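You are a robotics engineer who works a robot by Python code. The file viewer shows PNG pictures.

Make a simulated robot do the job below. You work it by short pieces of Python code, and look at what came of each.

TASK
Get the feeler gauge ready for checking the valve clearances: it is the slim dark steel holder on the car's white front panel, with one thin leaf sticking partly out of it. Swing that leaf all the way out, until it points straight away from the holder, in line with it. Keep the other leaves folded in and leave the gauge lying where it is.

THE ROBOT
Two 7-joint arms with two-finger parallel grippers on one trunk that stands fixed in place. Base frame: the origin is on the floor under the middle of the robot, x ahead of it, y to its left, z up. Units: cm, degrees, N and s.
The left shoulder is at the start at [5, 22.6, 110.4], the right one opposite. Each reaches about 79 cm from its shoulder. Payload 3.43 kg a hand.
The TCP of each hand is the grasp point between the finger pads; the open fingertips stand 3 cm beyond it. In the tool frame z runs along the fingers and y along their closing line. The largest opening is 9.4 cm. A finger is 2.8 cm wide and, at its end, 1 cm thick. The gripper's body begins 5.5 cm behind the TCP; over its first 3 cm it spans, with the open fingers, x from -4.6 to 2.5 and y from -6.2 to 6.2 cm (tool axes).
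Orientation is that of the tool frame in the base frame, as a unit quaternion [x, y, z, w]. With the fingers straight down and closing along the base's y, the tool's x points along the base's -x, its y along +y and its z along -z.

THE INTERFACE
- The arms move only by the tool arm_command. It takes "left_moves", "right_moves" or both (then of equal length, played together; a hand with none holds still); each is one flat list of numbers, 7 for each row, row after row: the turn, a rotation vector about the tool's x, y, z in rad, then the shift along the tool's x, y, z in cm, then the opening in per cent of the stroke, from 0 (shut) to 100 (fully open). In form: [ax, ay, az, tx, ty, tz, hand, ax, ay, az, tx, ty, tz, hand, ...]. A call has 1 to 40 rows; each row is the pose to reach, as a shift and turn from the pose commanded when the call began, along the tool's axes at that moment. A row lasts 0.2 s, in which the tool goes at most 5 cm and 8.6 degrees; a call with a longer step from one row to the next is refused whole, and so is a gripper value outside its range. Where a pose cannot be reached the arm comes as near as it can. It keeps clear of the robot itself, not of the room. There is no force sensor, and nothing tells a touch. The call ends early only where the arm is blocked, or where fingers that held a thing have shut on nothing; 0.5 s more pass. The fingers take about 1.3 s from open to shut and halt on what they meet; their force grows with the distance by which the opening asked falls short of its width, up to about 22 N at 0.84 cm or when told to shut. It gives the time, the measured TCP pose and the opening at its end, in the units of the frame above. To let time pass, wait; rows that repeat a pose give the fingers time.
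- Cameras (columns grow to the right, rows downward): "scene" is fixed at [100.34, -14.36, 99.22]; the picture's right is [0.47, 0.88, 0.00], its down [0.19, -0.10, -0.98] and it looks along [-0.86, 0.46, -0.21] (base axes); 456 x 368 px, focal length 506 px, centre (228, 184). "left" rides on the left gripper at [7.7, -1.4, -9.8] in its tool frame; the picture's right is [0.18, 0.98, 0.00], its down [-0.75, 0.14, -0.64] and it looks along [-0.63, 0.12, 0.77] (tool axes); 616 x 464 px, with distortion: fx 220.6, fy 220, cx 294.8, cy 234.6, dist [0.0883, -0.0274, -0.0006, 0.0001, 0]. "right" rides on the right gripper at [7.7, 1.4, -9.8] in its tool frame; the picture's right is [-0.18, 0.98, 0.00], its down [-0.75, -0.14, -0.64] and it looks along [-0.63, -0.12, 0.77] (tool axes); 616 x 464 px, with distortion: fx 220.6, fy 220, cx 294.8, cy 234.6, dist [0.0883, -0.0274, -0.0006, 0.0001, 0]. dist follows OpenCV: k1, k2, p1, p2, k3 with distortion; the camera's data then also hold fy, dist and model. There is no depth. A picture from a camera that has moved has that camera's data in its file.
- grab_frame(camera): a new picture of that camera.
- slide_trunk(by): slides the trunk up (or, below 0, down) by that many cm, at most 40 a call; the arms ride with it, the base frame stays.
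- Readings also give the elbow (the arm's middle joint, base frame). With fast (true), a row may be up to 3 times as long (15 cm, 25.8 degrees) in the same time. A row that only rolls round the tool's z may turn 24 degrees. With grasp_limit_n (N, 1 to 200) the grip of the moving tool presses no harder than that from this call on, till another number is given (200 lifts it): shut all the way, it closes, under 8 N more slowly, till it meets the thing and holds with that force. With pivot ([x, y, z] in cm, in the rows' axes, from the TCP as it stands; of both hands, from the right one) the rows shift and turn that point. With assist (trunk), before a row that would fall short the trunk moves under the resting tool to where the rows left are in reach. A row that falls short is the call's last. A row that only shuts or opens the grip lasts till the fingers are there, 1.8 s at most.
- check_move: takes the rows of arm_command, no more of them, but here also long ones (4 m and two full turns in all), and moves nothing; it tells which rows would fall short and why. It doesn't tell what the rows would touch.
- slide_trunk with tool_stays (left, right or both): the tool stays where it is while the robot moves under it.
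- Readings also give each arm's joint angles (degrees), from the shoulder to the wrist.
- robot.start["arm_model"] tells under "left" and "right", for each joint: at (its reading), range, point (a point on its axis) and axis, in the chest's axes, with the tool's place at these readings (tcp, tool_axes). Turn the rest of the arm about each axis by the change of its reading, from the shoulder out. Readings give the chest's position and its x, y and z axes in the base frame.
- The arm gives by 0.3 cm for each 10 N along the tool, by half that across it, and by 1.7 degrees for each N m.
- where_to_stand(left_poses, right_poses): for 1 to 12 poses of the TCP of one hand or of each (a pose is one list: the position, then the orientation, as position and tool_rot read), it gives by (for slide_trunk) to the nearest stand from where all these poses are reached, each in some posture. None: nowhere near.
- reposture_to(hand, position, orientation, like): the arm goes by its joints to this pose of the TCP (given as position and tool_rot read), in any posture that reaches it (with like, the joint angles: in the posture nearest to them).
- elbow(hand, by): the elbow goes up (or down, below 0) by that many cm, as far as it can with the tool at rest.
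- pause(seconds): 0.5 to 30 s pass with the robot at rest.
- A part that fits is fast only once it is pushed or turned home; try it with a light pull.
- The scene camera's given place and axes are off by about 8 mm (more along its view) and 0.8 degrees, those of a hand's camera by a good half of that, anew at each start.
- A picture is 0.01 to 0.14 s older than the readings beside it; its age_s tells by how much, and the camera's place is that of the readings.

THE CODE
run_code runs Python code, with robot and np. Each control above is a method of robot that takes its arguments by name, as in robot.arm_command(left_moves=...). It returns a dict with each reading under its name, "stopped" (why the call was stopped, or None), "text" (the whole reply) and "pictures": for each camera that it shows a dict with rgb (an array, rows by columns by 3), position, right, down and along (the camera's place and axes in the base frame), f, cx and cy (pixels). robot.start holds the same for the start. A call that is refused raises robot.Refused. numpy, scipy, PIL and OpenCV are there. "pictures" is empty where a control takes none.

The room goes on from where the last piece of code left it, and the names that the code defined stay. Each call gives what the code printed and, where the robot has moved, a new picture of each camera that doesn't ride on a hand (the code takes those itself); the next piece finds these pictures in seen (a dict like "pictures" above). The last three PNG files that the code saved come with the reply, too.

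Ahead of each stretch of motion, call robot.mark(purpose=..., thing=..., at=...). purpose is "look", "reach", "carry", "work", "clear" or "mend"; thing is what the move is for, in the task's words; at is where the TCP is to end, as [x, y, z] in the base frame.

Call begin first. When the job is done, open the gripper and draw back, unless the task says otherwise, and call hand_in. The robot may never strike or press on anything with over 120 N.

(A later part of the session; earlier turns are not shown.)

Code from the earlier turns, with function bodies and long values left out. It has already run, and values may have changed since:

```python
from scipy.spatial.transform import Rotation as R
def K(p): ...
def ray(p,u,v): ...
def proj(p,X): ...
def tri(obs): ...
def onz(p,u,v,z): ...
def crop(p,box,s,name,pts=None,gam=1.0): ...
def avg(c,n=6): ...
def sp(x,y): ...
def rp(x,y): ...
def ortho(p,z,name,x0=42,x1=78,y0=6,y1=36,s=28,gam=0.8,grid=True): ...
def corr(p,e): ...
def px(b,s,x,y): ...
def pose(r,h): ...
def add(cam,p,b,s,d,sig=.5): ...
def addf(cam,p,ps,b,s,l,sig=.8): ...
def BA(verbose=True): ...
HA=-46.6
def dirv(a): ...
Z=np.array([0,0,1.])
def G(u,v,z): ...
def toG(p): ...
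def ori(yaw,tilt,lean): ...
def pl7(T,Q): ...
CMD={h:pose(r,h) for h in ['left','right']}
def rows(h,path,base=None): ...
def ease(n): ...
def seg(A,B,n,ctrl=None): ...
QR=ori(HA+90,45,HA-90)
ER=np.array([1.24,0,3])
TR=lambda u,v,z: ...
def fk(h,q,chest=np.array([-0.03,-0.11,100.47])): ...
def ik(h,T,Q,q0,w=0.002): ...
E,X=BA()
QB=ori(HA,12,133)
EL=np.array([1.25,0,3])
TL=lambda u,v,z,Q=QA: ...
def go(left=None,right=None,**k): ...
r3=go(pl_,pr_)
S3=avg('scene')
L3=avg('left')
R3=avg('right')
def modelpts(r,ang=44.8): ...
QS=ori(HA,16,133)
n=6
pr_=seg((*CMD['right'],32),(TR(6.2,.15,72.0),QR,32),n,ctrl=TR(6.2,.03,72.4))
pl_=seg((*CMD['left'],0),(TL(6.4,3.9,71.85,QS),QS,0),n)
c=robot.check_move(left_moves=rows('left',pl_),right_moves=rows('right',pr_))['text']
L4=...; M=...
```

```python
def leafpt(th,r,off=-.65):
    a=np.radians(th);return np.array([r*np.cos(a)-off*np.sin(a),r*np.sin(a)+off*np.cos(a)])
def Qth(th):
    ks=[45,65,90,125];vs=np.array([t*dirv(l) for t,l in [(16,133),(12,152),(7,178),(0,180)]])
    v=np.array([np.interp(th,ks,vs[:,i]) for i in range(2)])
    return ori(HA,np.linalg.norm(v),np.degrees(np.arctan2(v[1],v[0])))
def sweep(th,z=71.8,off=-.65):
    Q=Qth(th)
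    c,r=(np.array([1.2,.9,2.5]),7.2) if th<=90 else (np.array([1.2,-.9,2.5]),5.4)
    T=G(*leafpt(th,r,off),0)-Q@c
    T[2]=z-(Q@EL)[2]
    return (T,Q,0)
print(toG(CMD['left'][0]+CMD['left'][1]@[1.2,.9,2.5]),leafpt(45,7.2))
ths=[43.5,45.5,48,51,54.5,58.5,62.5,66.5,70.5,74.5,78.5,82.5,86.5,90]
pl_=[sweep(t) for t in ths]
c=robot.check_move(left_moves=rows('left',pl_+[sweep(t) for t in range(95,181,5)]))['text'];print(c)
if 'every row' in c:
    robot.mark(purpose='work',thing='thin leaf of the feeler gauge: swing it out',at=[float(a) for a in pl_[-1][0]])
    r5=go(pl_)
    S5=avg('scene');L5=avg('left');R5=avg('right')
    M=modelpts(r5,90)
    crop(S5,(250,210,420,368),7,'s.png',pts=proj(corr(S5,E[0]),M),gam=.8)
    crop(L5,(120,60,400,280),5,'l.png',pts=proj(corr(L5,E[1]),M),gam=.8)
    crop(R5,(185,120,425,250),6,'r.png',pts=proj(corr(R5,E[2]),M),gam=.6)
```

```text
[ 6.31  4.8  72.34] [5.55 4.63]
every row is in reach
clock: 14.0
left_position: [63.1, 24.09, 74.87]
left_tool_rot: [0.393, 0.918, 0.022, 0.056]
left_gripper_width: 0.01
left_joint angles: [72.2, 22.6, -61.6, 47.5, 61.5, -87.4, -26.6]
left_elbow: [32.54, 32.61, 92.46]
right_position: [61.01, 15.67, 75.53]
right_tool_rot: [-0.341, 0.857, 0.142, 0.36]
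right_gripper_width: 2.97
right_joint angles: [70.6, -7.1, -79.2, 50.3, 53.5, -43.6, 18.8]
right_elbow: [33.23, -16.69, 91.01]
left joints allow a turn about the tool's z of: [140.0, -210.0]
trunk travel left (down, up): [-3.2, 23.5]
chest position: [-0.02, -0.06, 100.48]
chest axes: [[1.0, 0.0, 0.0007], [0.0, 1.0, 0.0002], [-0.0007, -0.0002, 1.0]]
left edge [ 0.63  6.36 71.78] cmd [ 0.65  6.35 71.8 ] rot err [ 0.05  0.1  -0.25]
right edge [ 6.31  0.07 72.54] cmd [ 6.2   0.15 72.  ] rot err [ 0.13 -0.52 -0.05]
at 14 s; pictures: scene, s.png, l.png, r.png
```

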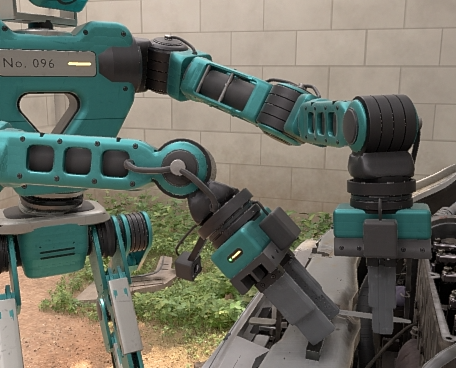

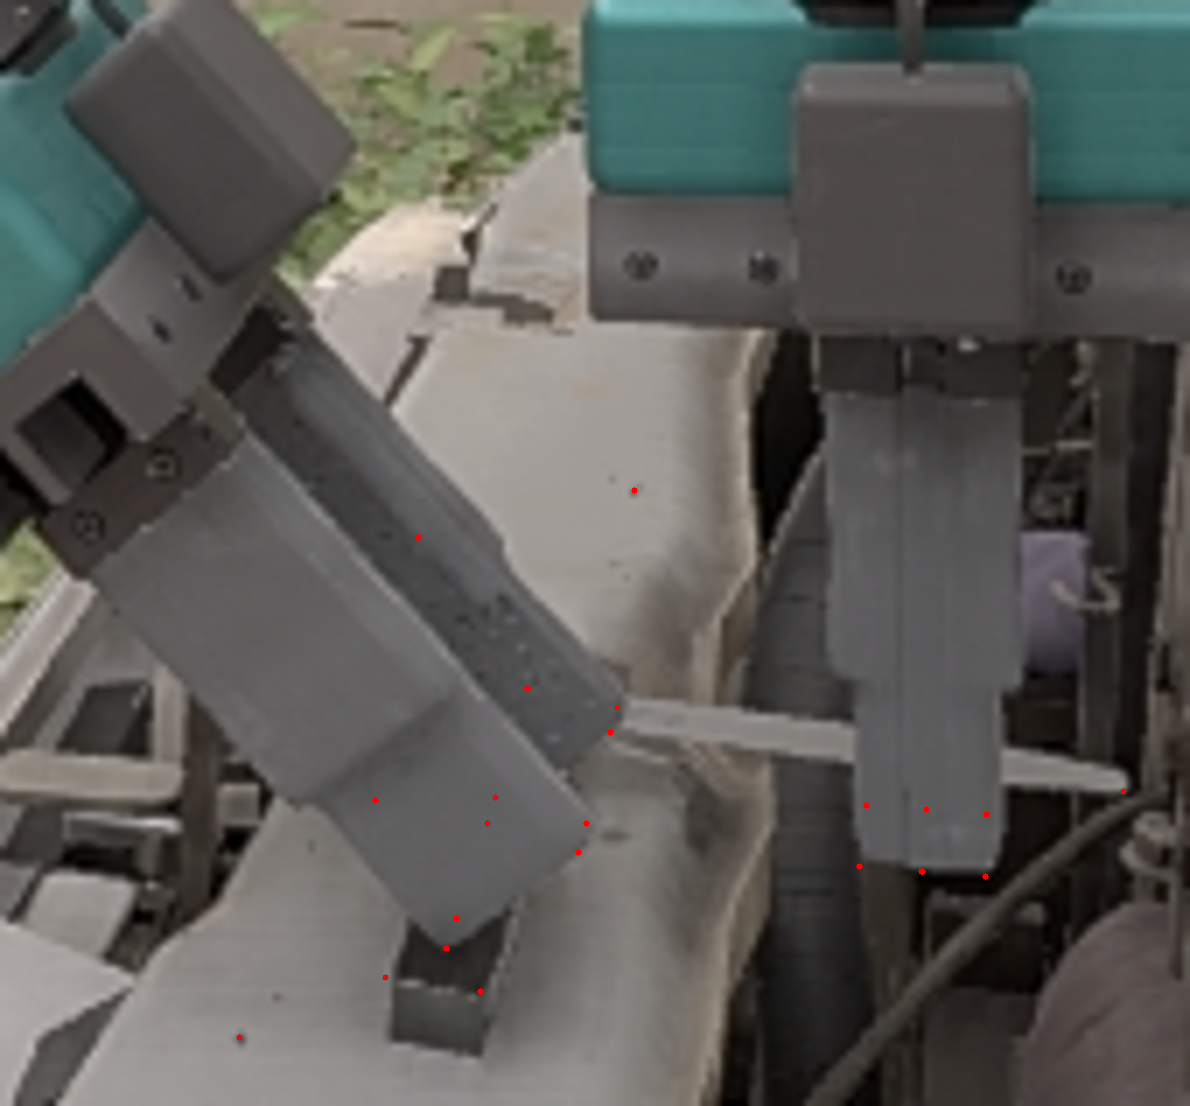

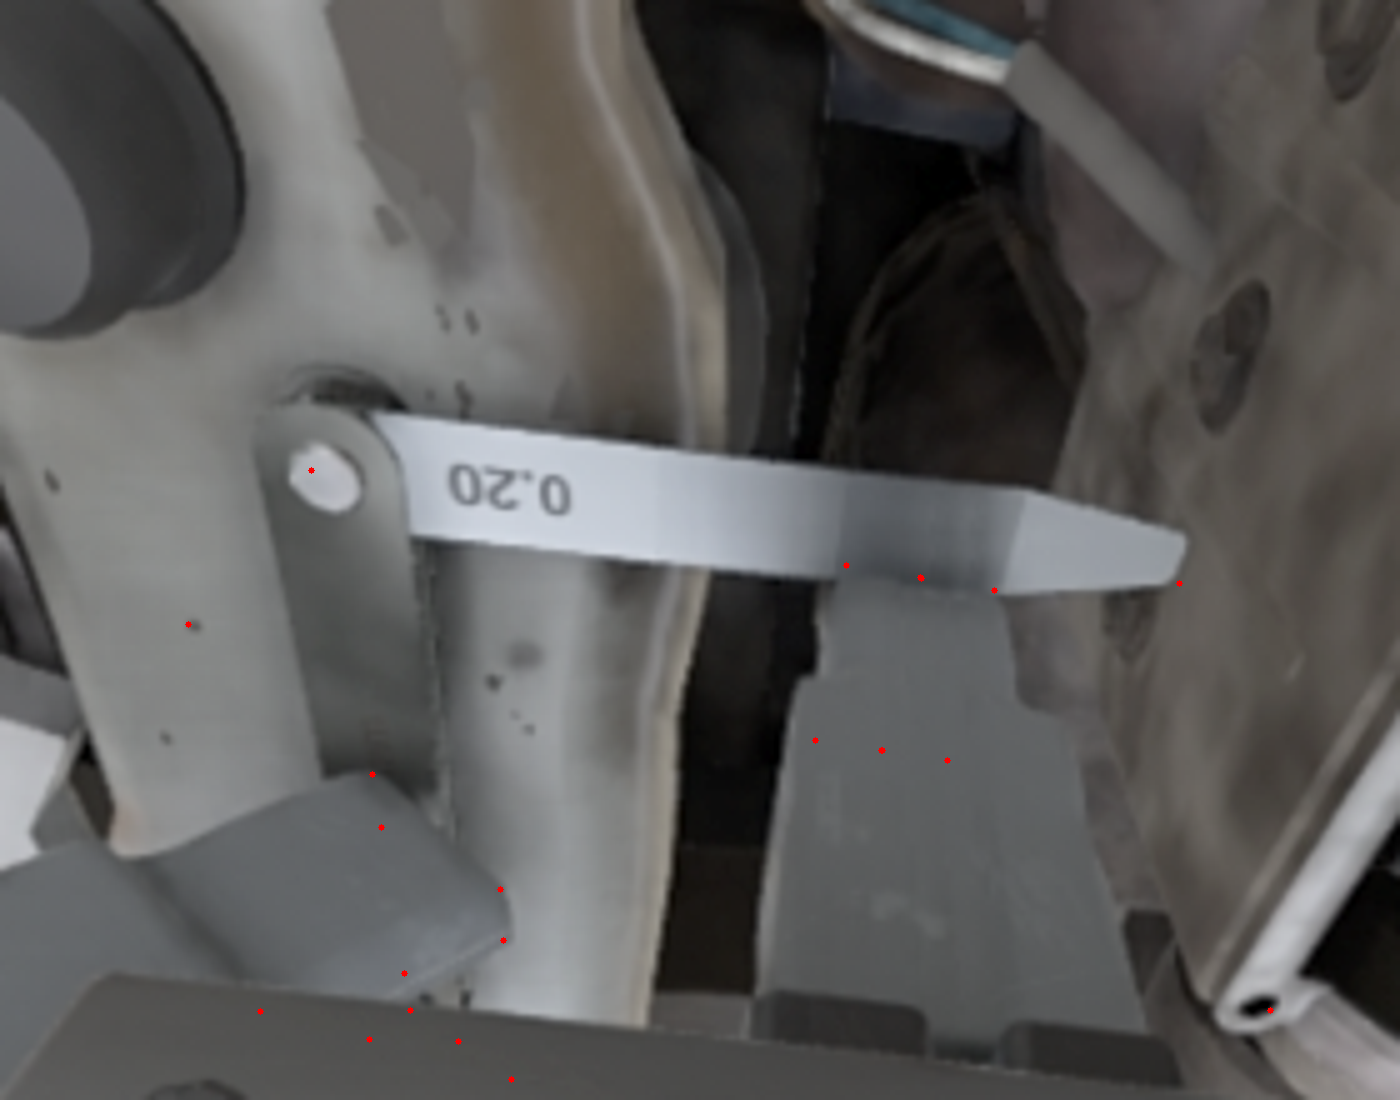

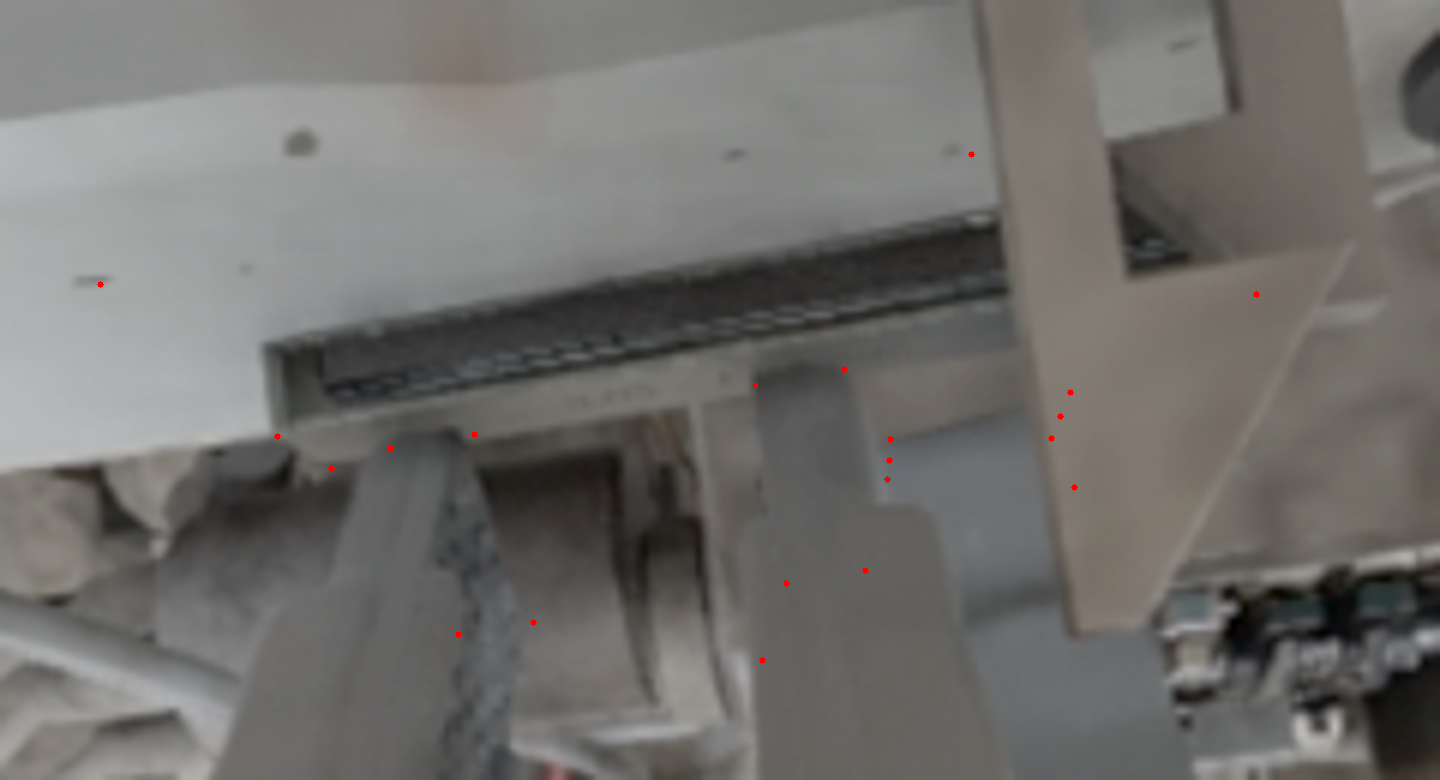

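```python
ths=90+80*ease(20)
pl_=[sweep(t,z=71.83) for t in ths]
robot.mark(purpose='work',thing='thin leaf of the feeler gauge: swing it out',at=[float(a) for a in pl_[-1][0]])
r6=go(pl_)
S6=avg('scene');L6=avg('left');R6=avg('right')
M=modelpts(r6,170)
crop(S6,(250,210,420,368),7,'s.png',pts=proj(corr(S6,E[0]),M),gam=.8)
crop(L6,(140,20,400,280),5,'l.png',pts=proj(corr(L6,E[1]),M),gam=.8)
crop(R6,(210,60,616,260),4,'r.png',pts=proj(corr(R6,E[2]),M),gam=.6)
```

```text
clock: 18.3
left_position: [56.38, 25.74, 74.66]
left_tool_rot: [0.395, 0.919, 0.002, 0.003]
left_gripper_width: 0.01
left_joint angles: [66.4, 32.9, -59.4, 67.4, 65.0, -97.2, -18.9]
left_elbow: [29.59, 37.64, 90.93]
right_position: [61.01, 15.68, 75.53]
right_tool_rot: [-0.341, 0.857, 0.142, 0.36]
right_gripper_width: 2.97
right_joint angles: [70.6, -7.1, -79.2, 50.3, 53.5, -43.6, 18.8]
right_elbow: [33.23, -16.69, 91.01]
left joints allow a turn about the tool's z of: [150.0, -210.0]
trunk travel left (down, up): [-3.2, 23.5]
chest position: [-0.02, -0.06, 100.47]
chest axes: [[1.0, 0.0, 0.0007], [0.0, 1.0, 0.0002], [-0.0007, -0.0002, 1.0]]
left edge [-5.43  2.37 71.66] cmd [-5.26  2.48 71.83] rot err [-0.35 -0.23 -0.08]
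right edge [ 6.3   0.08 72.54] cmd [ 6.2   0.15 72.  ] rot err [ 0.13 -0.52 -0.05]
at 18 s; pictures: scene, s.png, l.png, r.png
```

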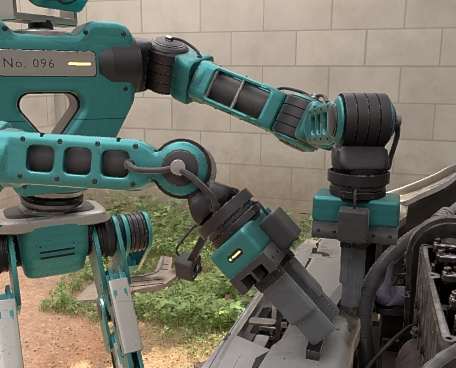

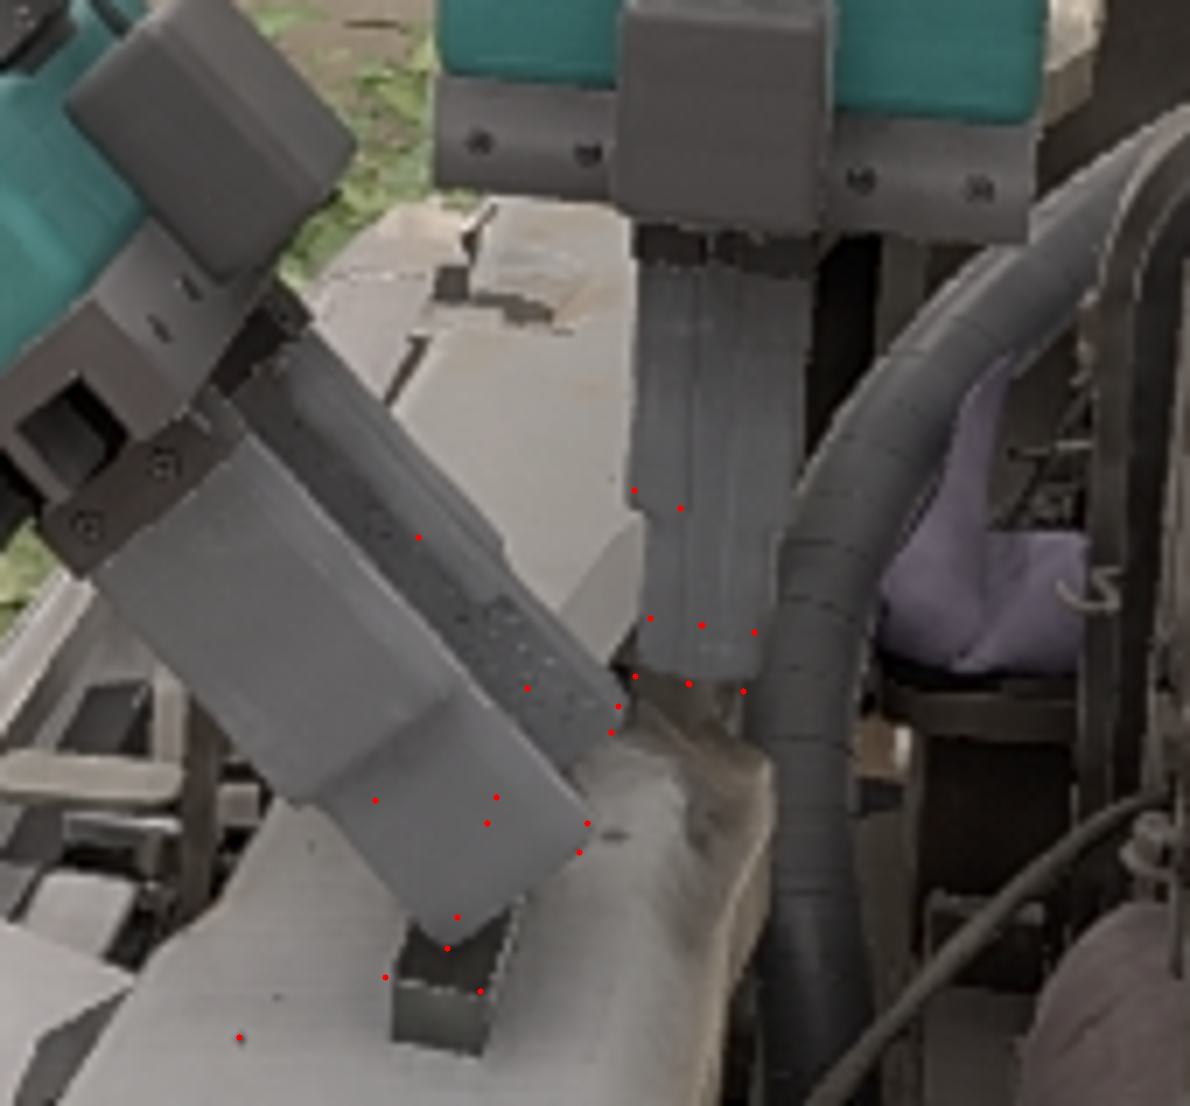

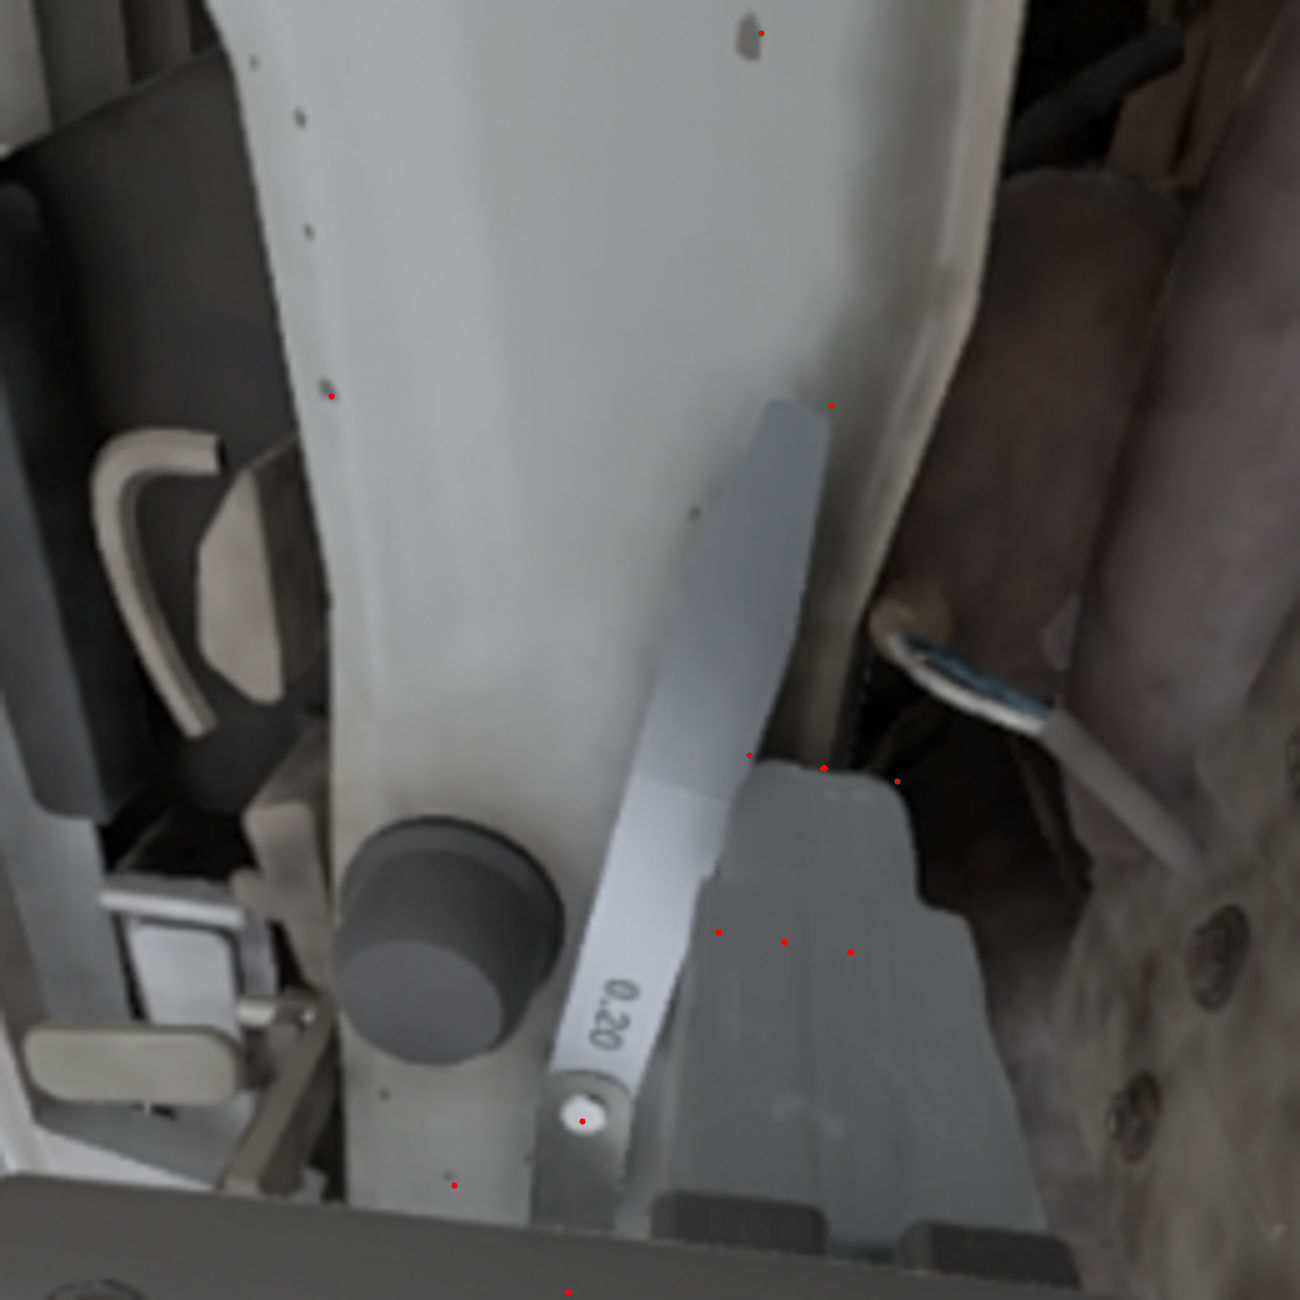

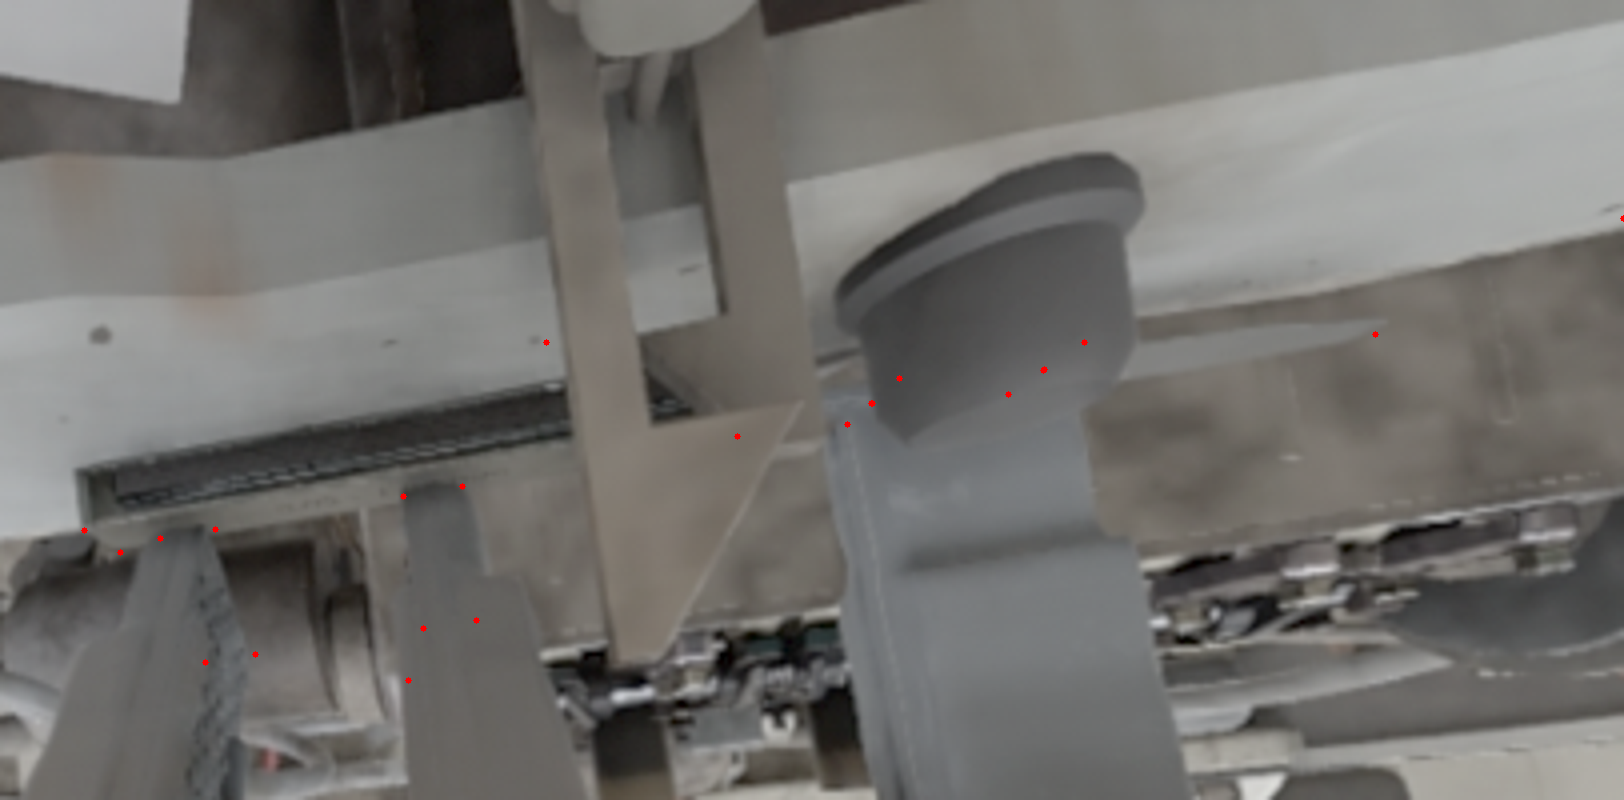

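```python
L6c=corr(L6,E[1]);S6c=corr(S6,E[0]);L4c=corr(L4,E[1]);L5c=corr(L5,E[1])
g=lambda p,b,s,q,z: toG(onz(p,*px(b,s,*q),z))
ang=lambda a,b: np.degrees(np.arctan2(b[1]-a[1],b[0]-a[0]))
pv=g(L6c,(140,20),5,(583,1114),72.57);tp=g(L6c,(140,20),5,(801,403),72.31)
e1,e2=g(L6c,(140,20),5,(553,1066),72.35),g(L6c,(140,20),5,(672,620),72.31)
print(pv,tp,ang(pv,tp),ang(e1,e2))
a,b=g(L6c,(140,20),5,(450,1176),71.56),g(L6c,(140,20),5,(749,38),71.64)
print('ref',a,b,ang(a,b),ang(toG(X['spE']),toG(X['spA'])))
en=(g(S6c,(250,210),7,(391,982),72.49)+g(S6c,(250,210),7,(486,996),72.49))/2
print('end',en,ang(pv,en))
for p,b,l in [(L4c,(160,0),[((250,30),(316,655)),((466,380),(458,700))]),(L5c,(120,60),[((256,470),(320,775)),((410,540),(440,800))])]:
    for q1,q2 in l:
        a,c=g(p,b,5,q1,72.49),g(p,b,5,q2,72.49);print(a,c,ang(a,c))
```

```text
[-0.14 -0.01 72.57] [-9.09  1.33 72.31] 171.50220517571276 171.8903206778616
ref [ 2.52 -2.05 71.56] [-11.31   0.47  71.64] 169.70755364289022 169.7737194095805
end [ 9.69  0.09 72.49] 0.5720694308136343
[-0.03 -0.63 72.49] [ 4.06 -0.64 72.49] -0.1481248291679587
[ 1.55  0.72 72.49] [ 4.22  0.68 72.49] -0.914466669455698
[ 0.13 -0.53 72.49] [ 4.07 -0.57 72.49] -0.5684577817749281
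[ 0.65  0.8  72.49] [ 4.31  0.78 72.49] -0.2923324594290521
at 18 s; pictures: none, as the robot has not moved
```

```python
ths=170+8.3*ease(5)
pl_=[sweep(t,z=71.83+.07*(t-170)/8.3) for t in ths]
robot.mark(purpose='work',thing='thin leaf of the feeler gauge: swing it into line',at=[float(a) for a in pl_[-1][0]])
r7=go(pl_)
S7=avg('scene');L7=avg('left');R7=avg('right')
M=np.r_[modelpts(r7,180),[G(u,v,72.35) for u in range(-9,5) for v in(-.65,.65)]]
crop(S7,(250,210,420,368),7,'s.png',gam=.8)
crop(L7,(140,20,400,280),5,'l.png',pts=proj(corr(L7,E[1]),M),gam=.8)
```

```text
clock: 19.7
left_position: [55.99, 25.25, 74.92]
left_tool_rot: [0.395, 0.919, 0.002, 0.003]
left_gripper_width: 0.01
left_joint angles: [65.9, 33.4, -59.2, 69.6, 65.1, -97.6, -17.5]
left_elbow: [29.52, 37.92, 90.49]
right_position: [61.01, 15.68, 75.53]
right_tool_rot: [-0.341, 0.857, 0.142, 0.36]
right_gripper_width: 2.97
right_joint angles: [70.6, -7.1, -79.2, 50.3, 53.5, -43.6, 18.8]
right_elbow: [33.23, -16.69, 91.01]
left joints allow a turn about the tool's z of: [150.0, -200.0]
trunk travel left (down, up): [-3.2, 23.5]
chest position: [-0.01, -0.06, 100.48]
chest axes: [[1.0, 0.0, 0.0006], [0.0, 1.0, 0.0002], [-0.0006, -0.0002, 1.0]]
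left edge [-5.35  1.75 71.92] cmd [-5.43  1.71 71.9 ] rot err [-0.35 -0.23 -0.08]
right edge [ 6.3   0.08 72.54] cmd [ 6.2   0.15 72.  ] rot err [ 0.13 -0.52 -0.05]
at 20 s; pictures: scene, s.png, l.png
```

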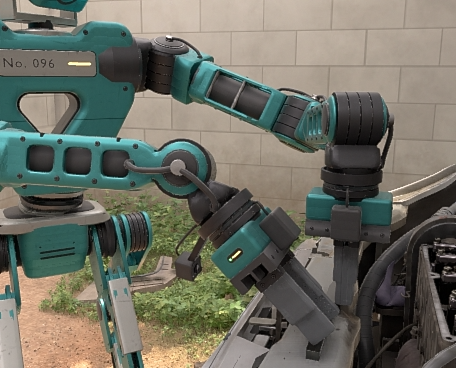

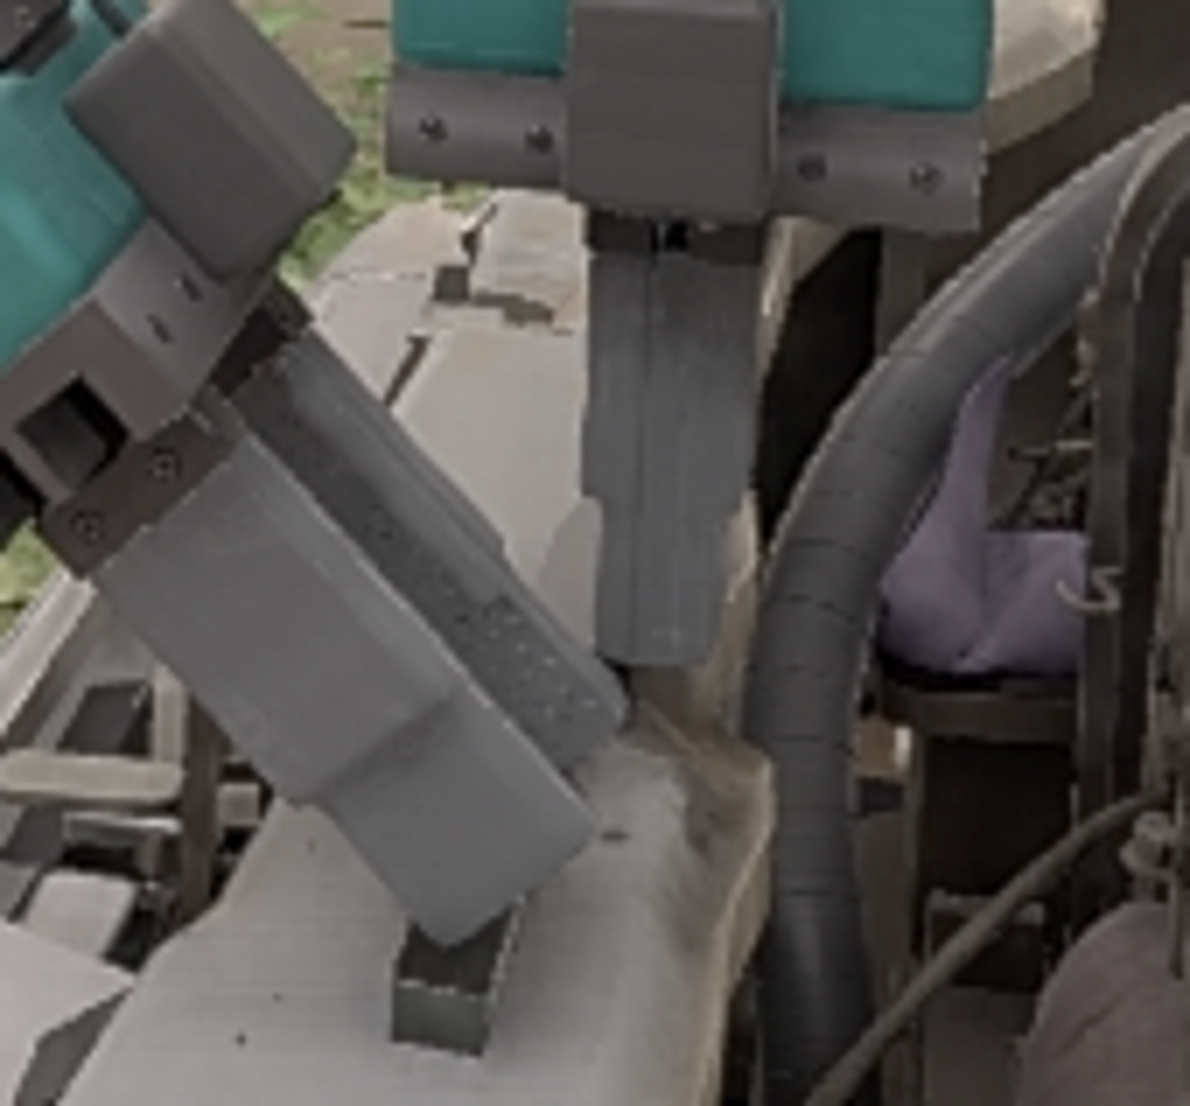

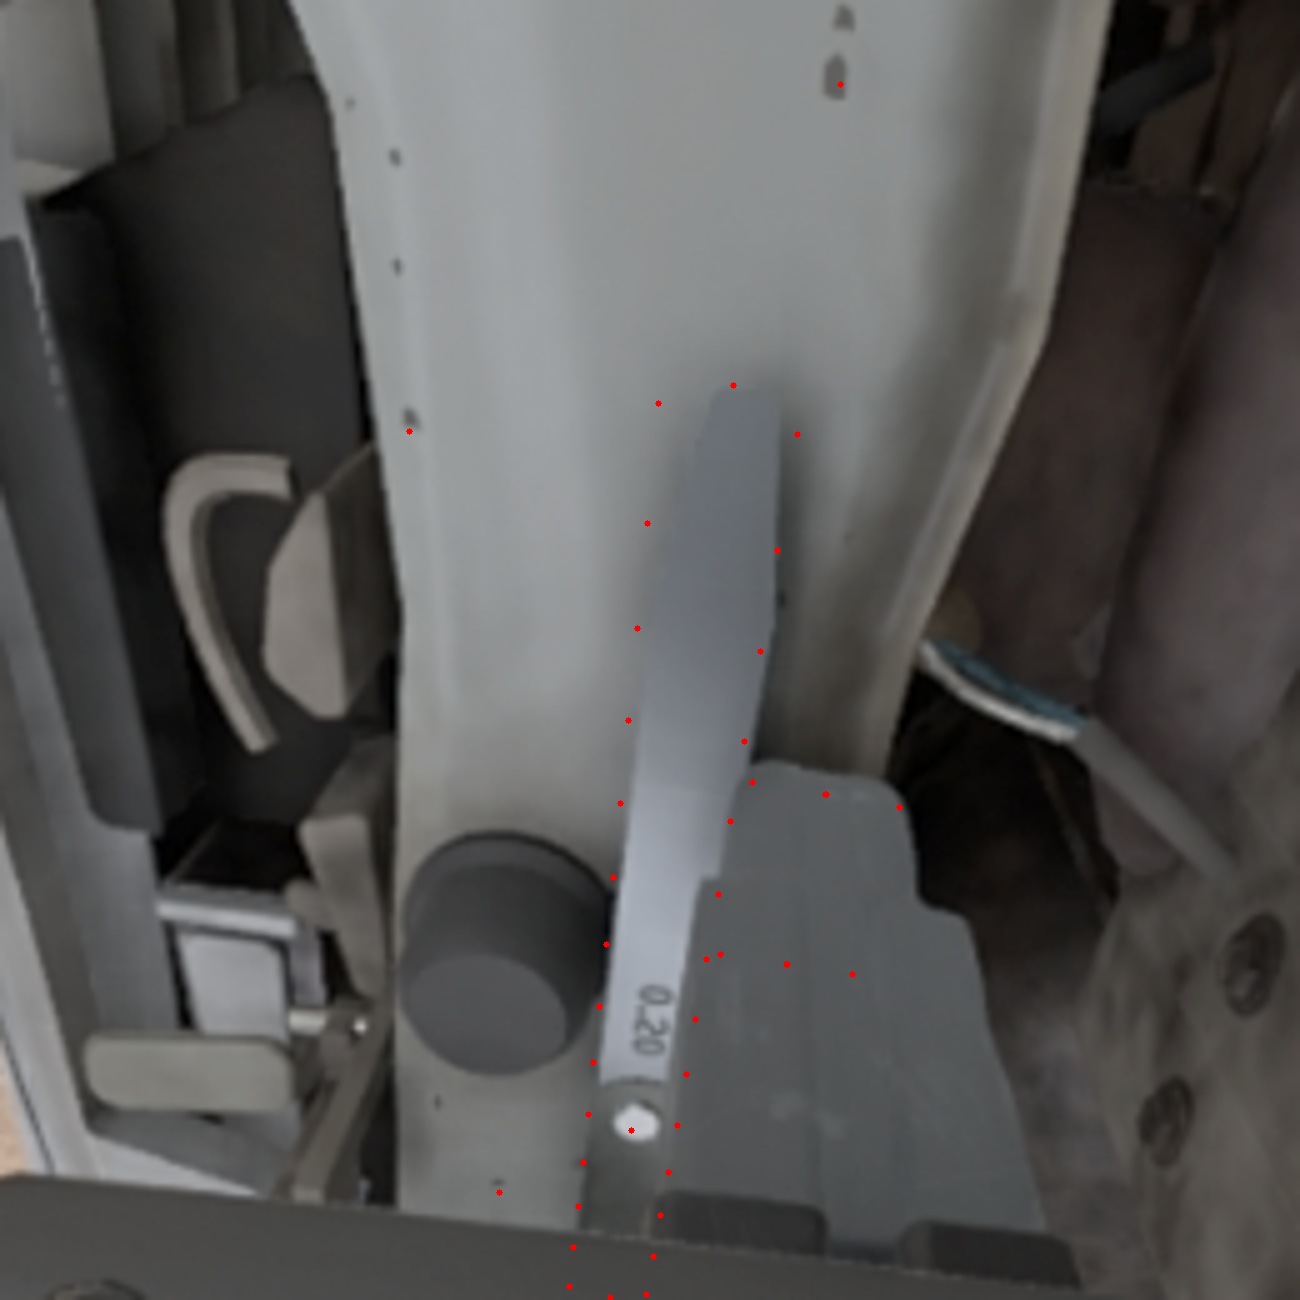

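```python
Q0=CMD['left'][1];T0=CMD['left'][0];V=dirv(HA+90)
a=[(T0+.3*V,Q0,0),(T0+.75*V+.25*Z,Q0,0)]
pl_=a+seg(a[-1],(TL(-7.5,2.5,87,QB),QB,0),11,ctrl=T0+1.2*V+7*Z)
pl_=[(T,Q,float(np.clip((i-5)*100/7,0,100))) for i,(T,Q,g_) in enumerate(pl_)]
h=(*CMD['right'],32)
b=[h,h,h,(TR(6.2,.08,72.6),QR,32),(TR(6.2,.05,73.4),QR,32)]
pr_=b+seg(b[-1],(TR(6.5,-8,85),QR,32),8,ctrl=TR(6.2,0,80))
pr_=[(T,Q,float(np.clip(32+(i-7)*68/5,32,100))) for i,(T,Q,g_) in enumerate(pr_)]
for a,b in zip(pr_,pl_): print(toG(a[0]+a[1]@ER),round(a[2]),toG(b[0]+b[1]@EL),round(b[2]))
c=robot.check_move(left_moves=rows('left',pl_),right_moves=rows('right',pr_))['text'];print(c)
if 'every row' in c:
    robot.mark(purpose='clear',thing='feeler gauge',at=[float(a) for a in pl_[-1][0]])
    r8=go(pl_,pr_)
    S8=avg('scene');L8=avg('left');R8=avg('right')
    crop(S8,(260,250,400,368),8,'s.png',gam=.9)
    crop(L8,(200,0,360,240),5,'l.png',gam=1)
    crop(R8,(200,0,500,160),5,'r.png',gam=.8)
```

```text
[ 6.2   0.15 72.  ] 32 [-5.43  2.01 71.9 ] 0
[ 6.2   0.15 72.  ] 32 [-5.43  2.46 72.15] 0
[ 6.2   0.15 72.  ] 32 [-5.4   2.51 72.91] 0
[ 6.2   0.08 72.6 ] 32 [-5.39  2.56 73.96] 0
[ 6.2   0.05 73.4 ] 32 [-5.43  2.62 75.25] 0
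[ 6.2  -0.01 74.5 ] 32 [-5.52  2.66 76.72] 0
[ 6.21 -0.3  76.02] 32 [-5.68  2.69 78.33] 14
[ 6.24 -0.93 77.77] 32 [-5.91  2.69 80.02] 29
[ 6.27 -1.99 79.6 ] 46 [-6.21  2.68 81.71] 43
[ 6.33 -3.42 81.35] 59 [-6.55  2.64 83.34] 57
[ 6.39 -5.08 82.9 ] 73 [-6.91  2.59 84.82] 71
[ 6.45 -6.71 84.15] 86 [-7.24  2.54 86.07] 86
[ 6.5 -8.  85. ] 100 [-7.5  2.5 87. ] 100
every row is in reach
clock: 22.8
left_position: [54.7, 27.62, 90.11]
left_tool_rot: [0.393, 0.914, -0.04, 0.093]
left_gripper_width: 9.36
left_joint angles: [76.8, 43.0, -51.9, 80.0, 77.3, -104.9, -15.3]
left_elbow: [28.04, 42.12, 96.44]
right_position: [55.18, 9.61, 88.01]
right_tool_rot: [-0.343, 0.858, 0.141, 0.357]
right_gripper_width: 9.37
right_joint angles: [79.4, 10.8, -74.2, 85.7, 55.7, -63.3, 31.7]
right_elbow: [34.68, -26.22, 95.29]
left joints allow a turn about the tool's z of: [150.0, -190.0]
right joints allow a turn about the tool's z of: [170.0, -220.0]
trunk travel left (down, up): [-3.2, 23.5]
chest position: [0.08, 0.1, 100.38]
chest axes: [[1.0, 0.0, -0.0001], [0.0, 1.0, 0.0], [0.0001, 0.0, 1.0]]
left edge [-7.34  2.43 86.92] cmd [-7.5  2.5 87. ] rot err [-0.1   0.38 -0.06]
right edge [ 6.71 -8.35 85.01] cmd [ 6.5 -8.  85. ] rot err [ 0.04 -0.12 -0.2 ]
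at 23 s; pictures: scene, s.png, l.png, r.png
```

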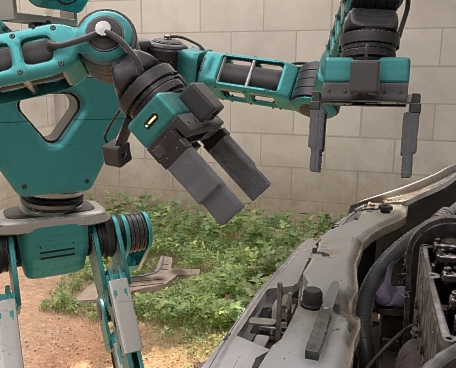

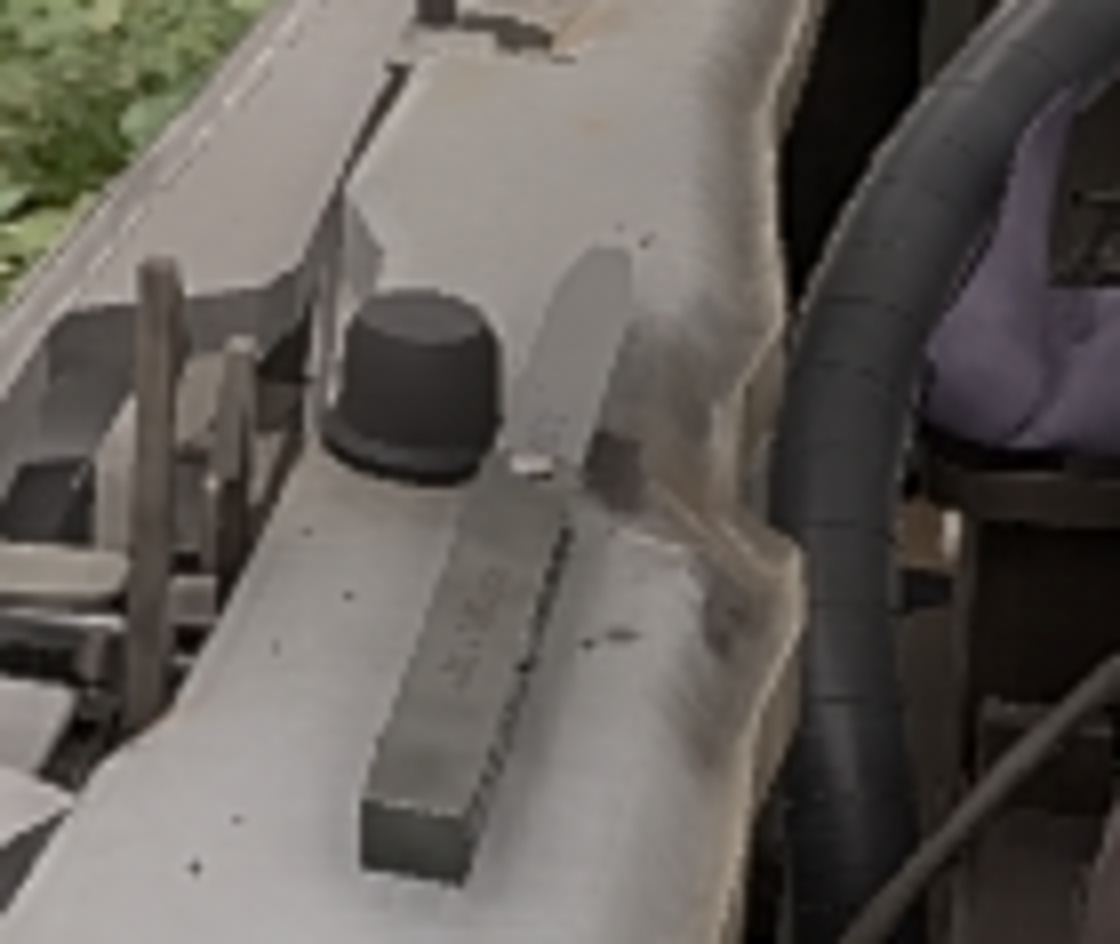

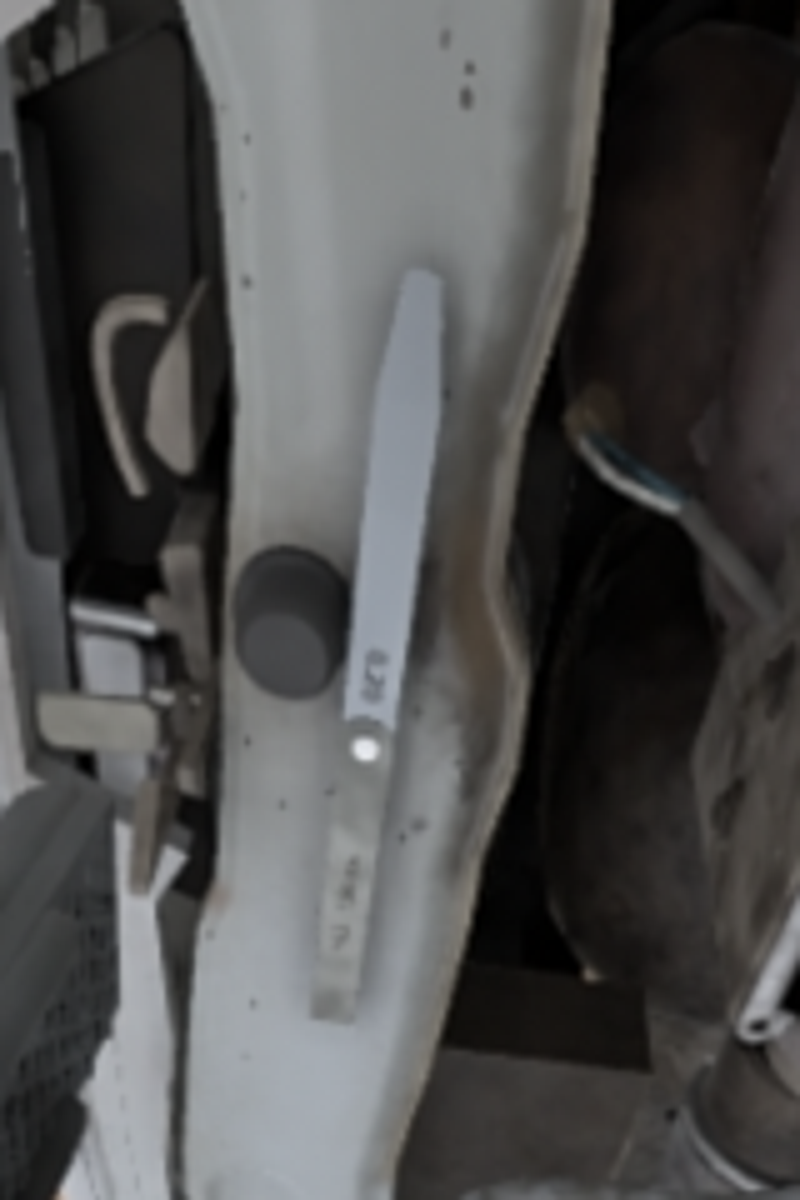

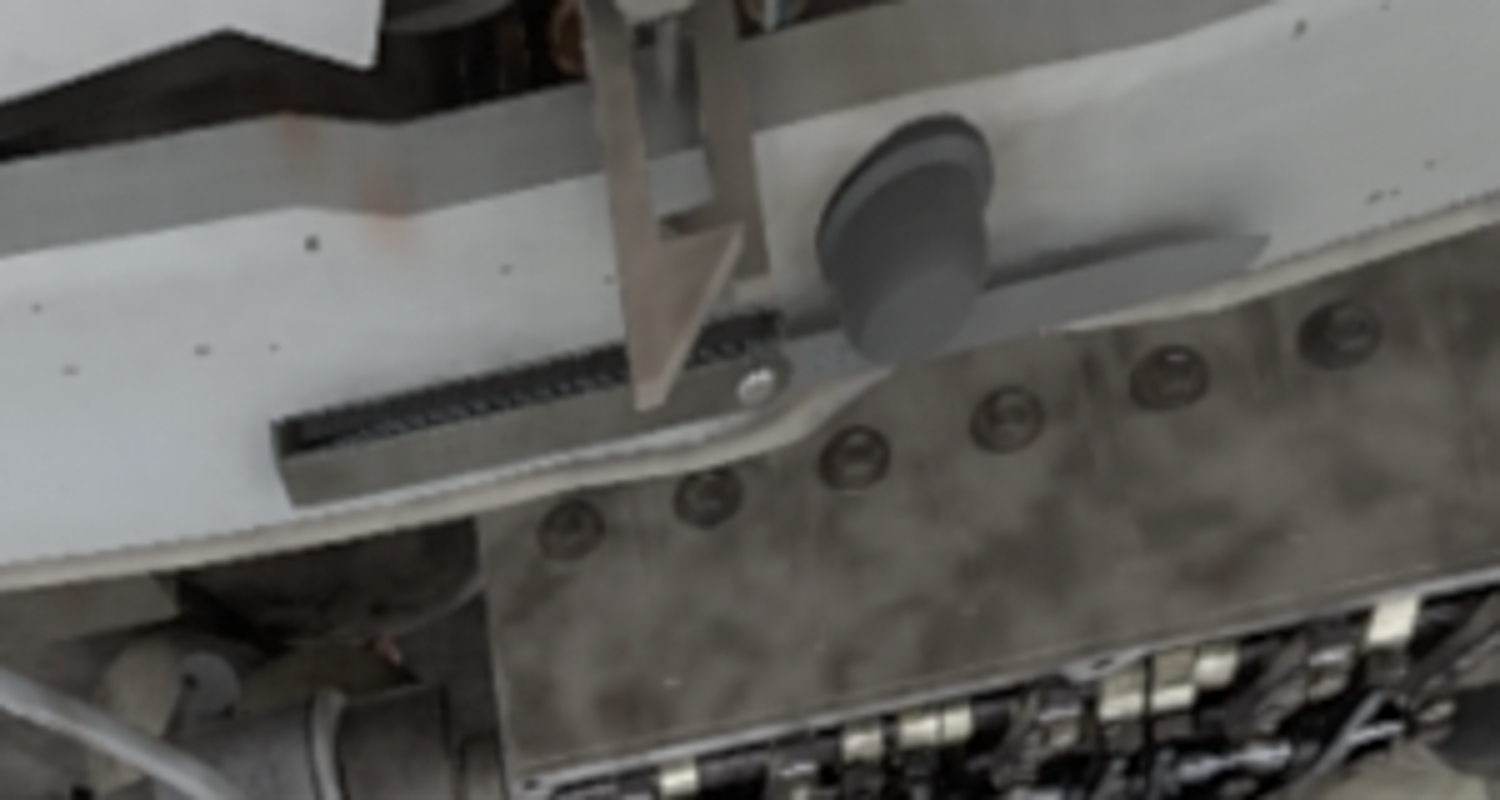

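```python
for p,b,s,t,v,e in [(corr(L8,E[1]),(200,0),5,(425,270),(366,748),(332,1021)),(corr(S8,E[0]),(260,250),8,(611,246),(533,463),(416,807))]:
    tp,pv,en=g(p,b,s,t,72.31),g(p,b,s,v,72.57),g(p,b,s,e,72.49)
    print(tp,pv,en,(ang(pv,tp)-ang(pv,en))%360,ang(pv,en))
```

```text
[-9.13  0.21 72.31] [ 0.05  0.08 72.57] [ 9.61 -0.02 72.49] 179.84311473797877 -0.6236107855177337
[-9.27  0.2  72.31] [-0.17  0.12 72.57] [ 9.63  0.02 72.49] 180.1170466549823 -0.5893723159776493
at 23 s; pictures: none, as the robot has not moved
```

Request:
hand_in()

```text
Handed in.
```

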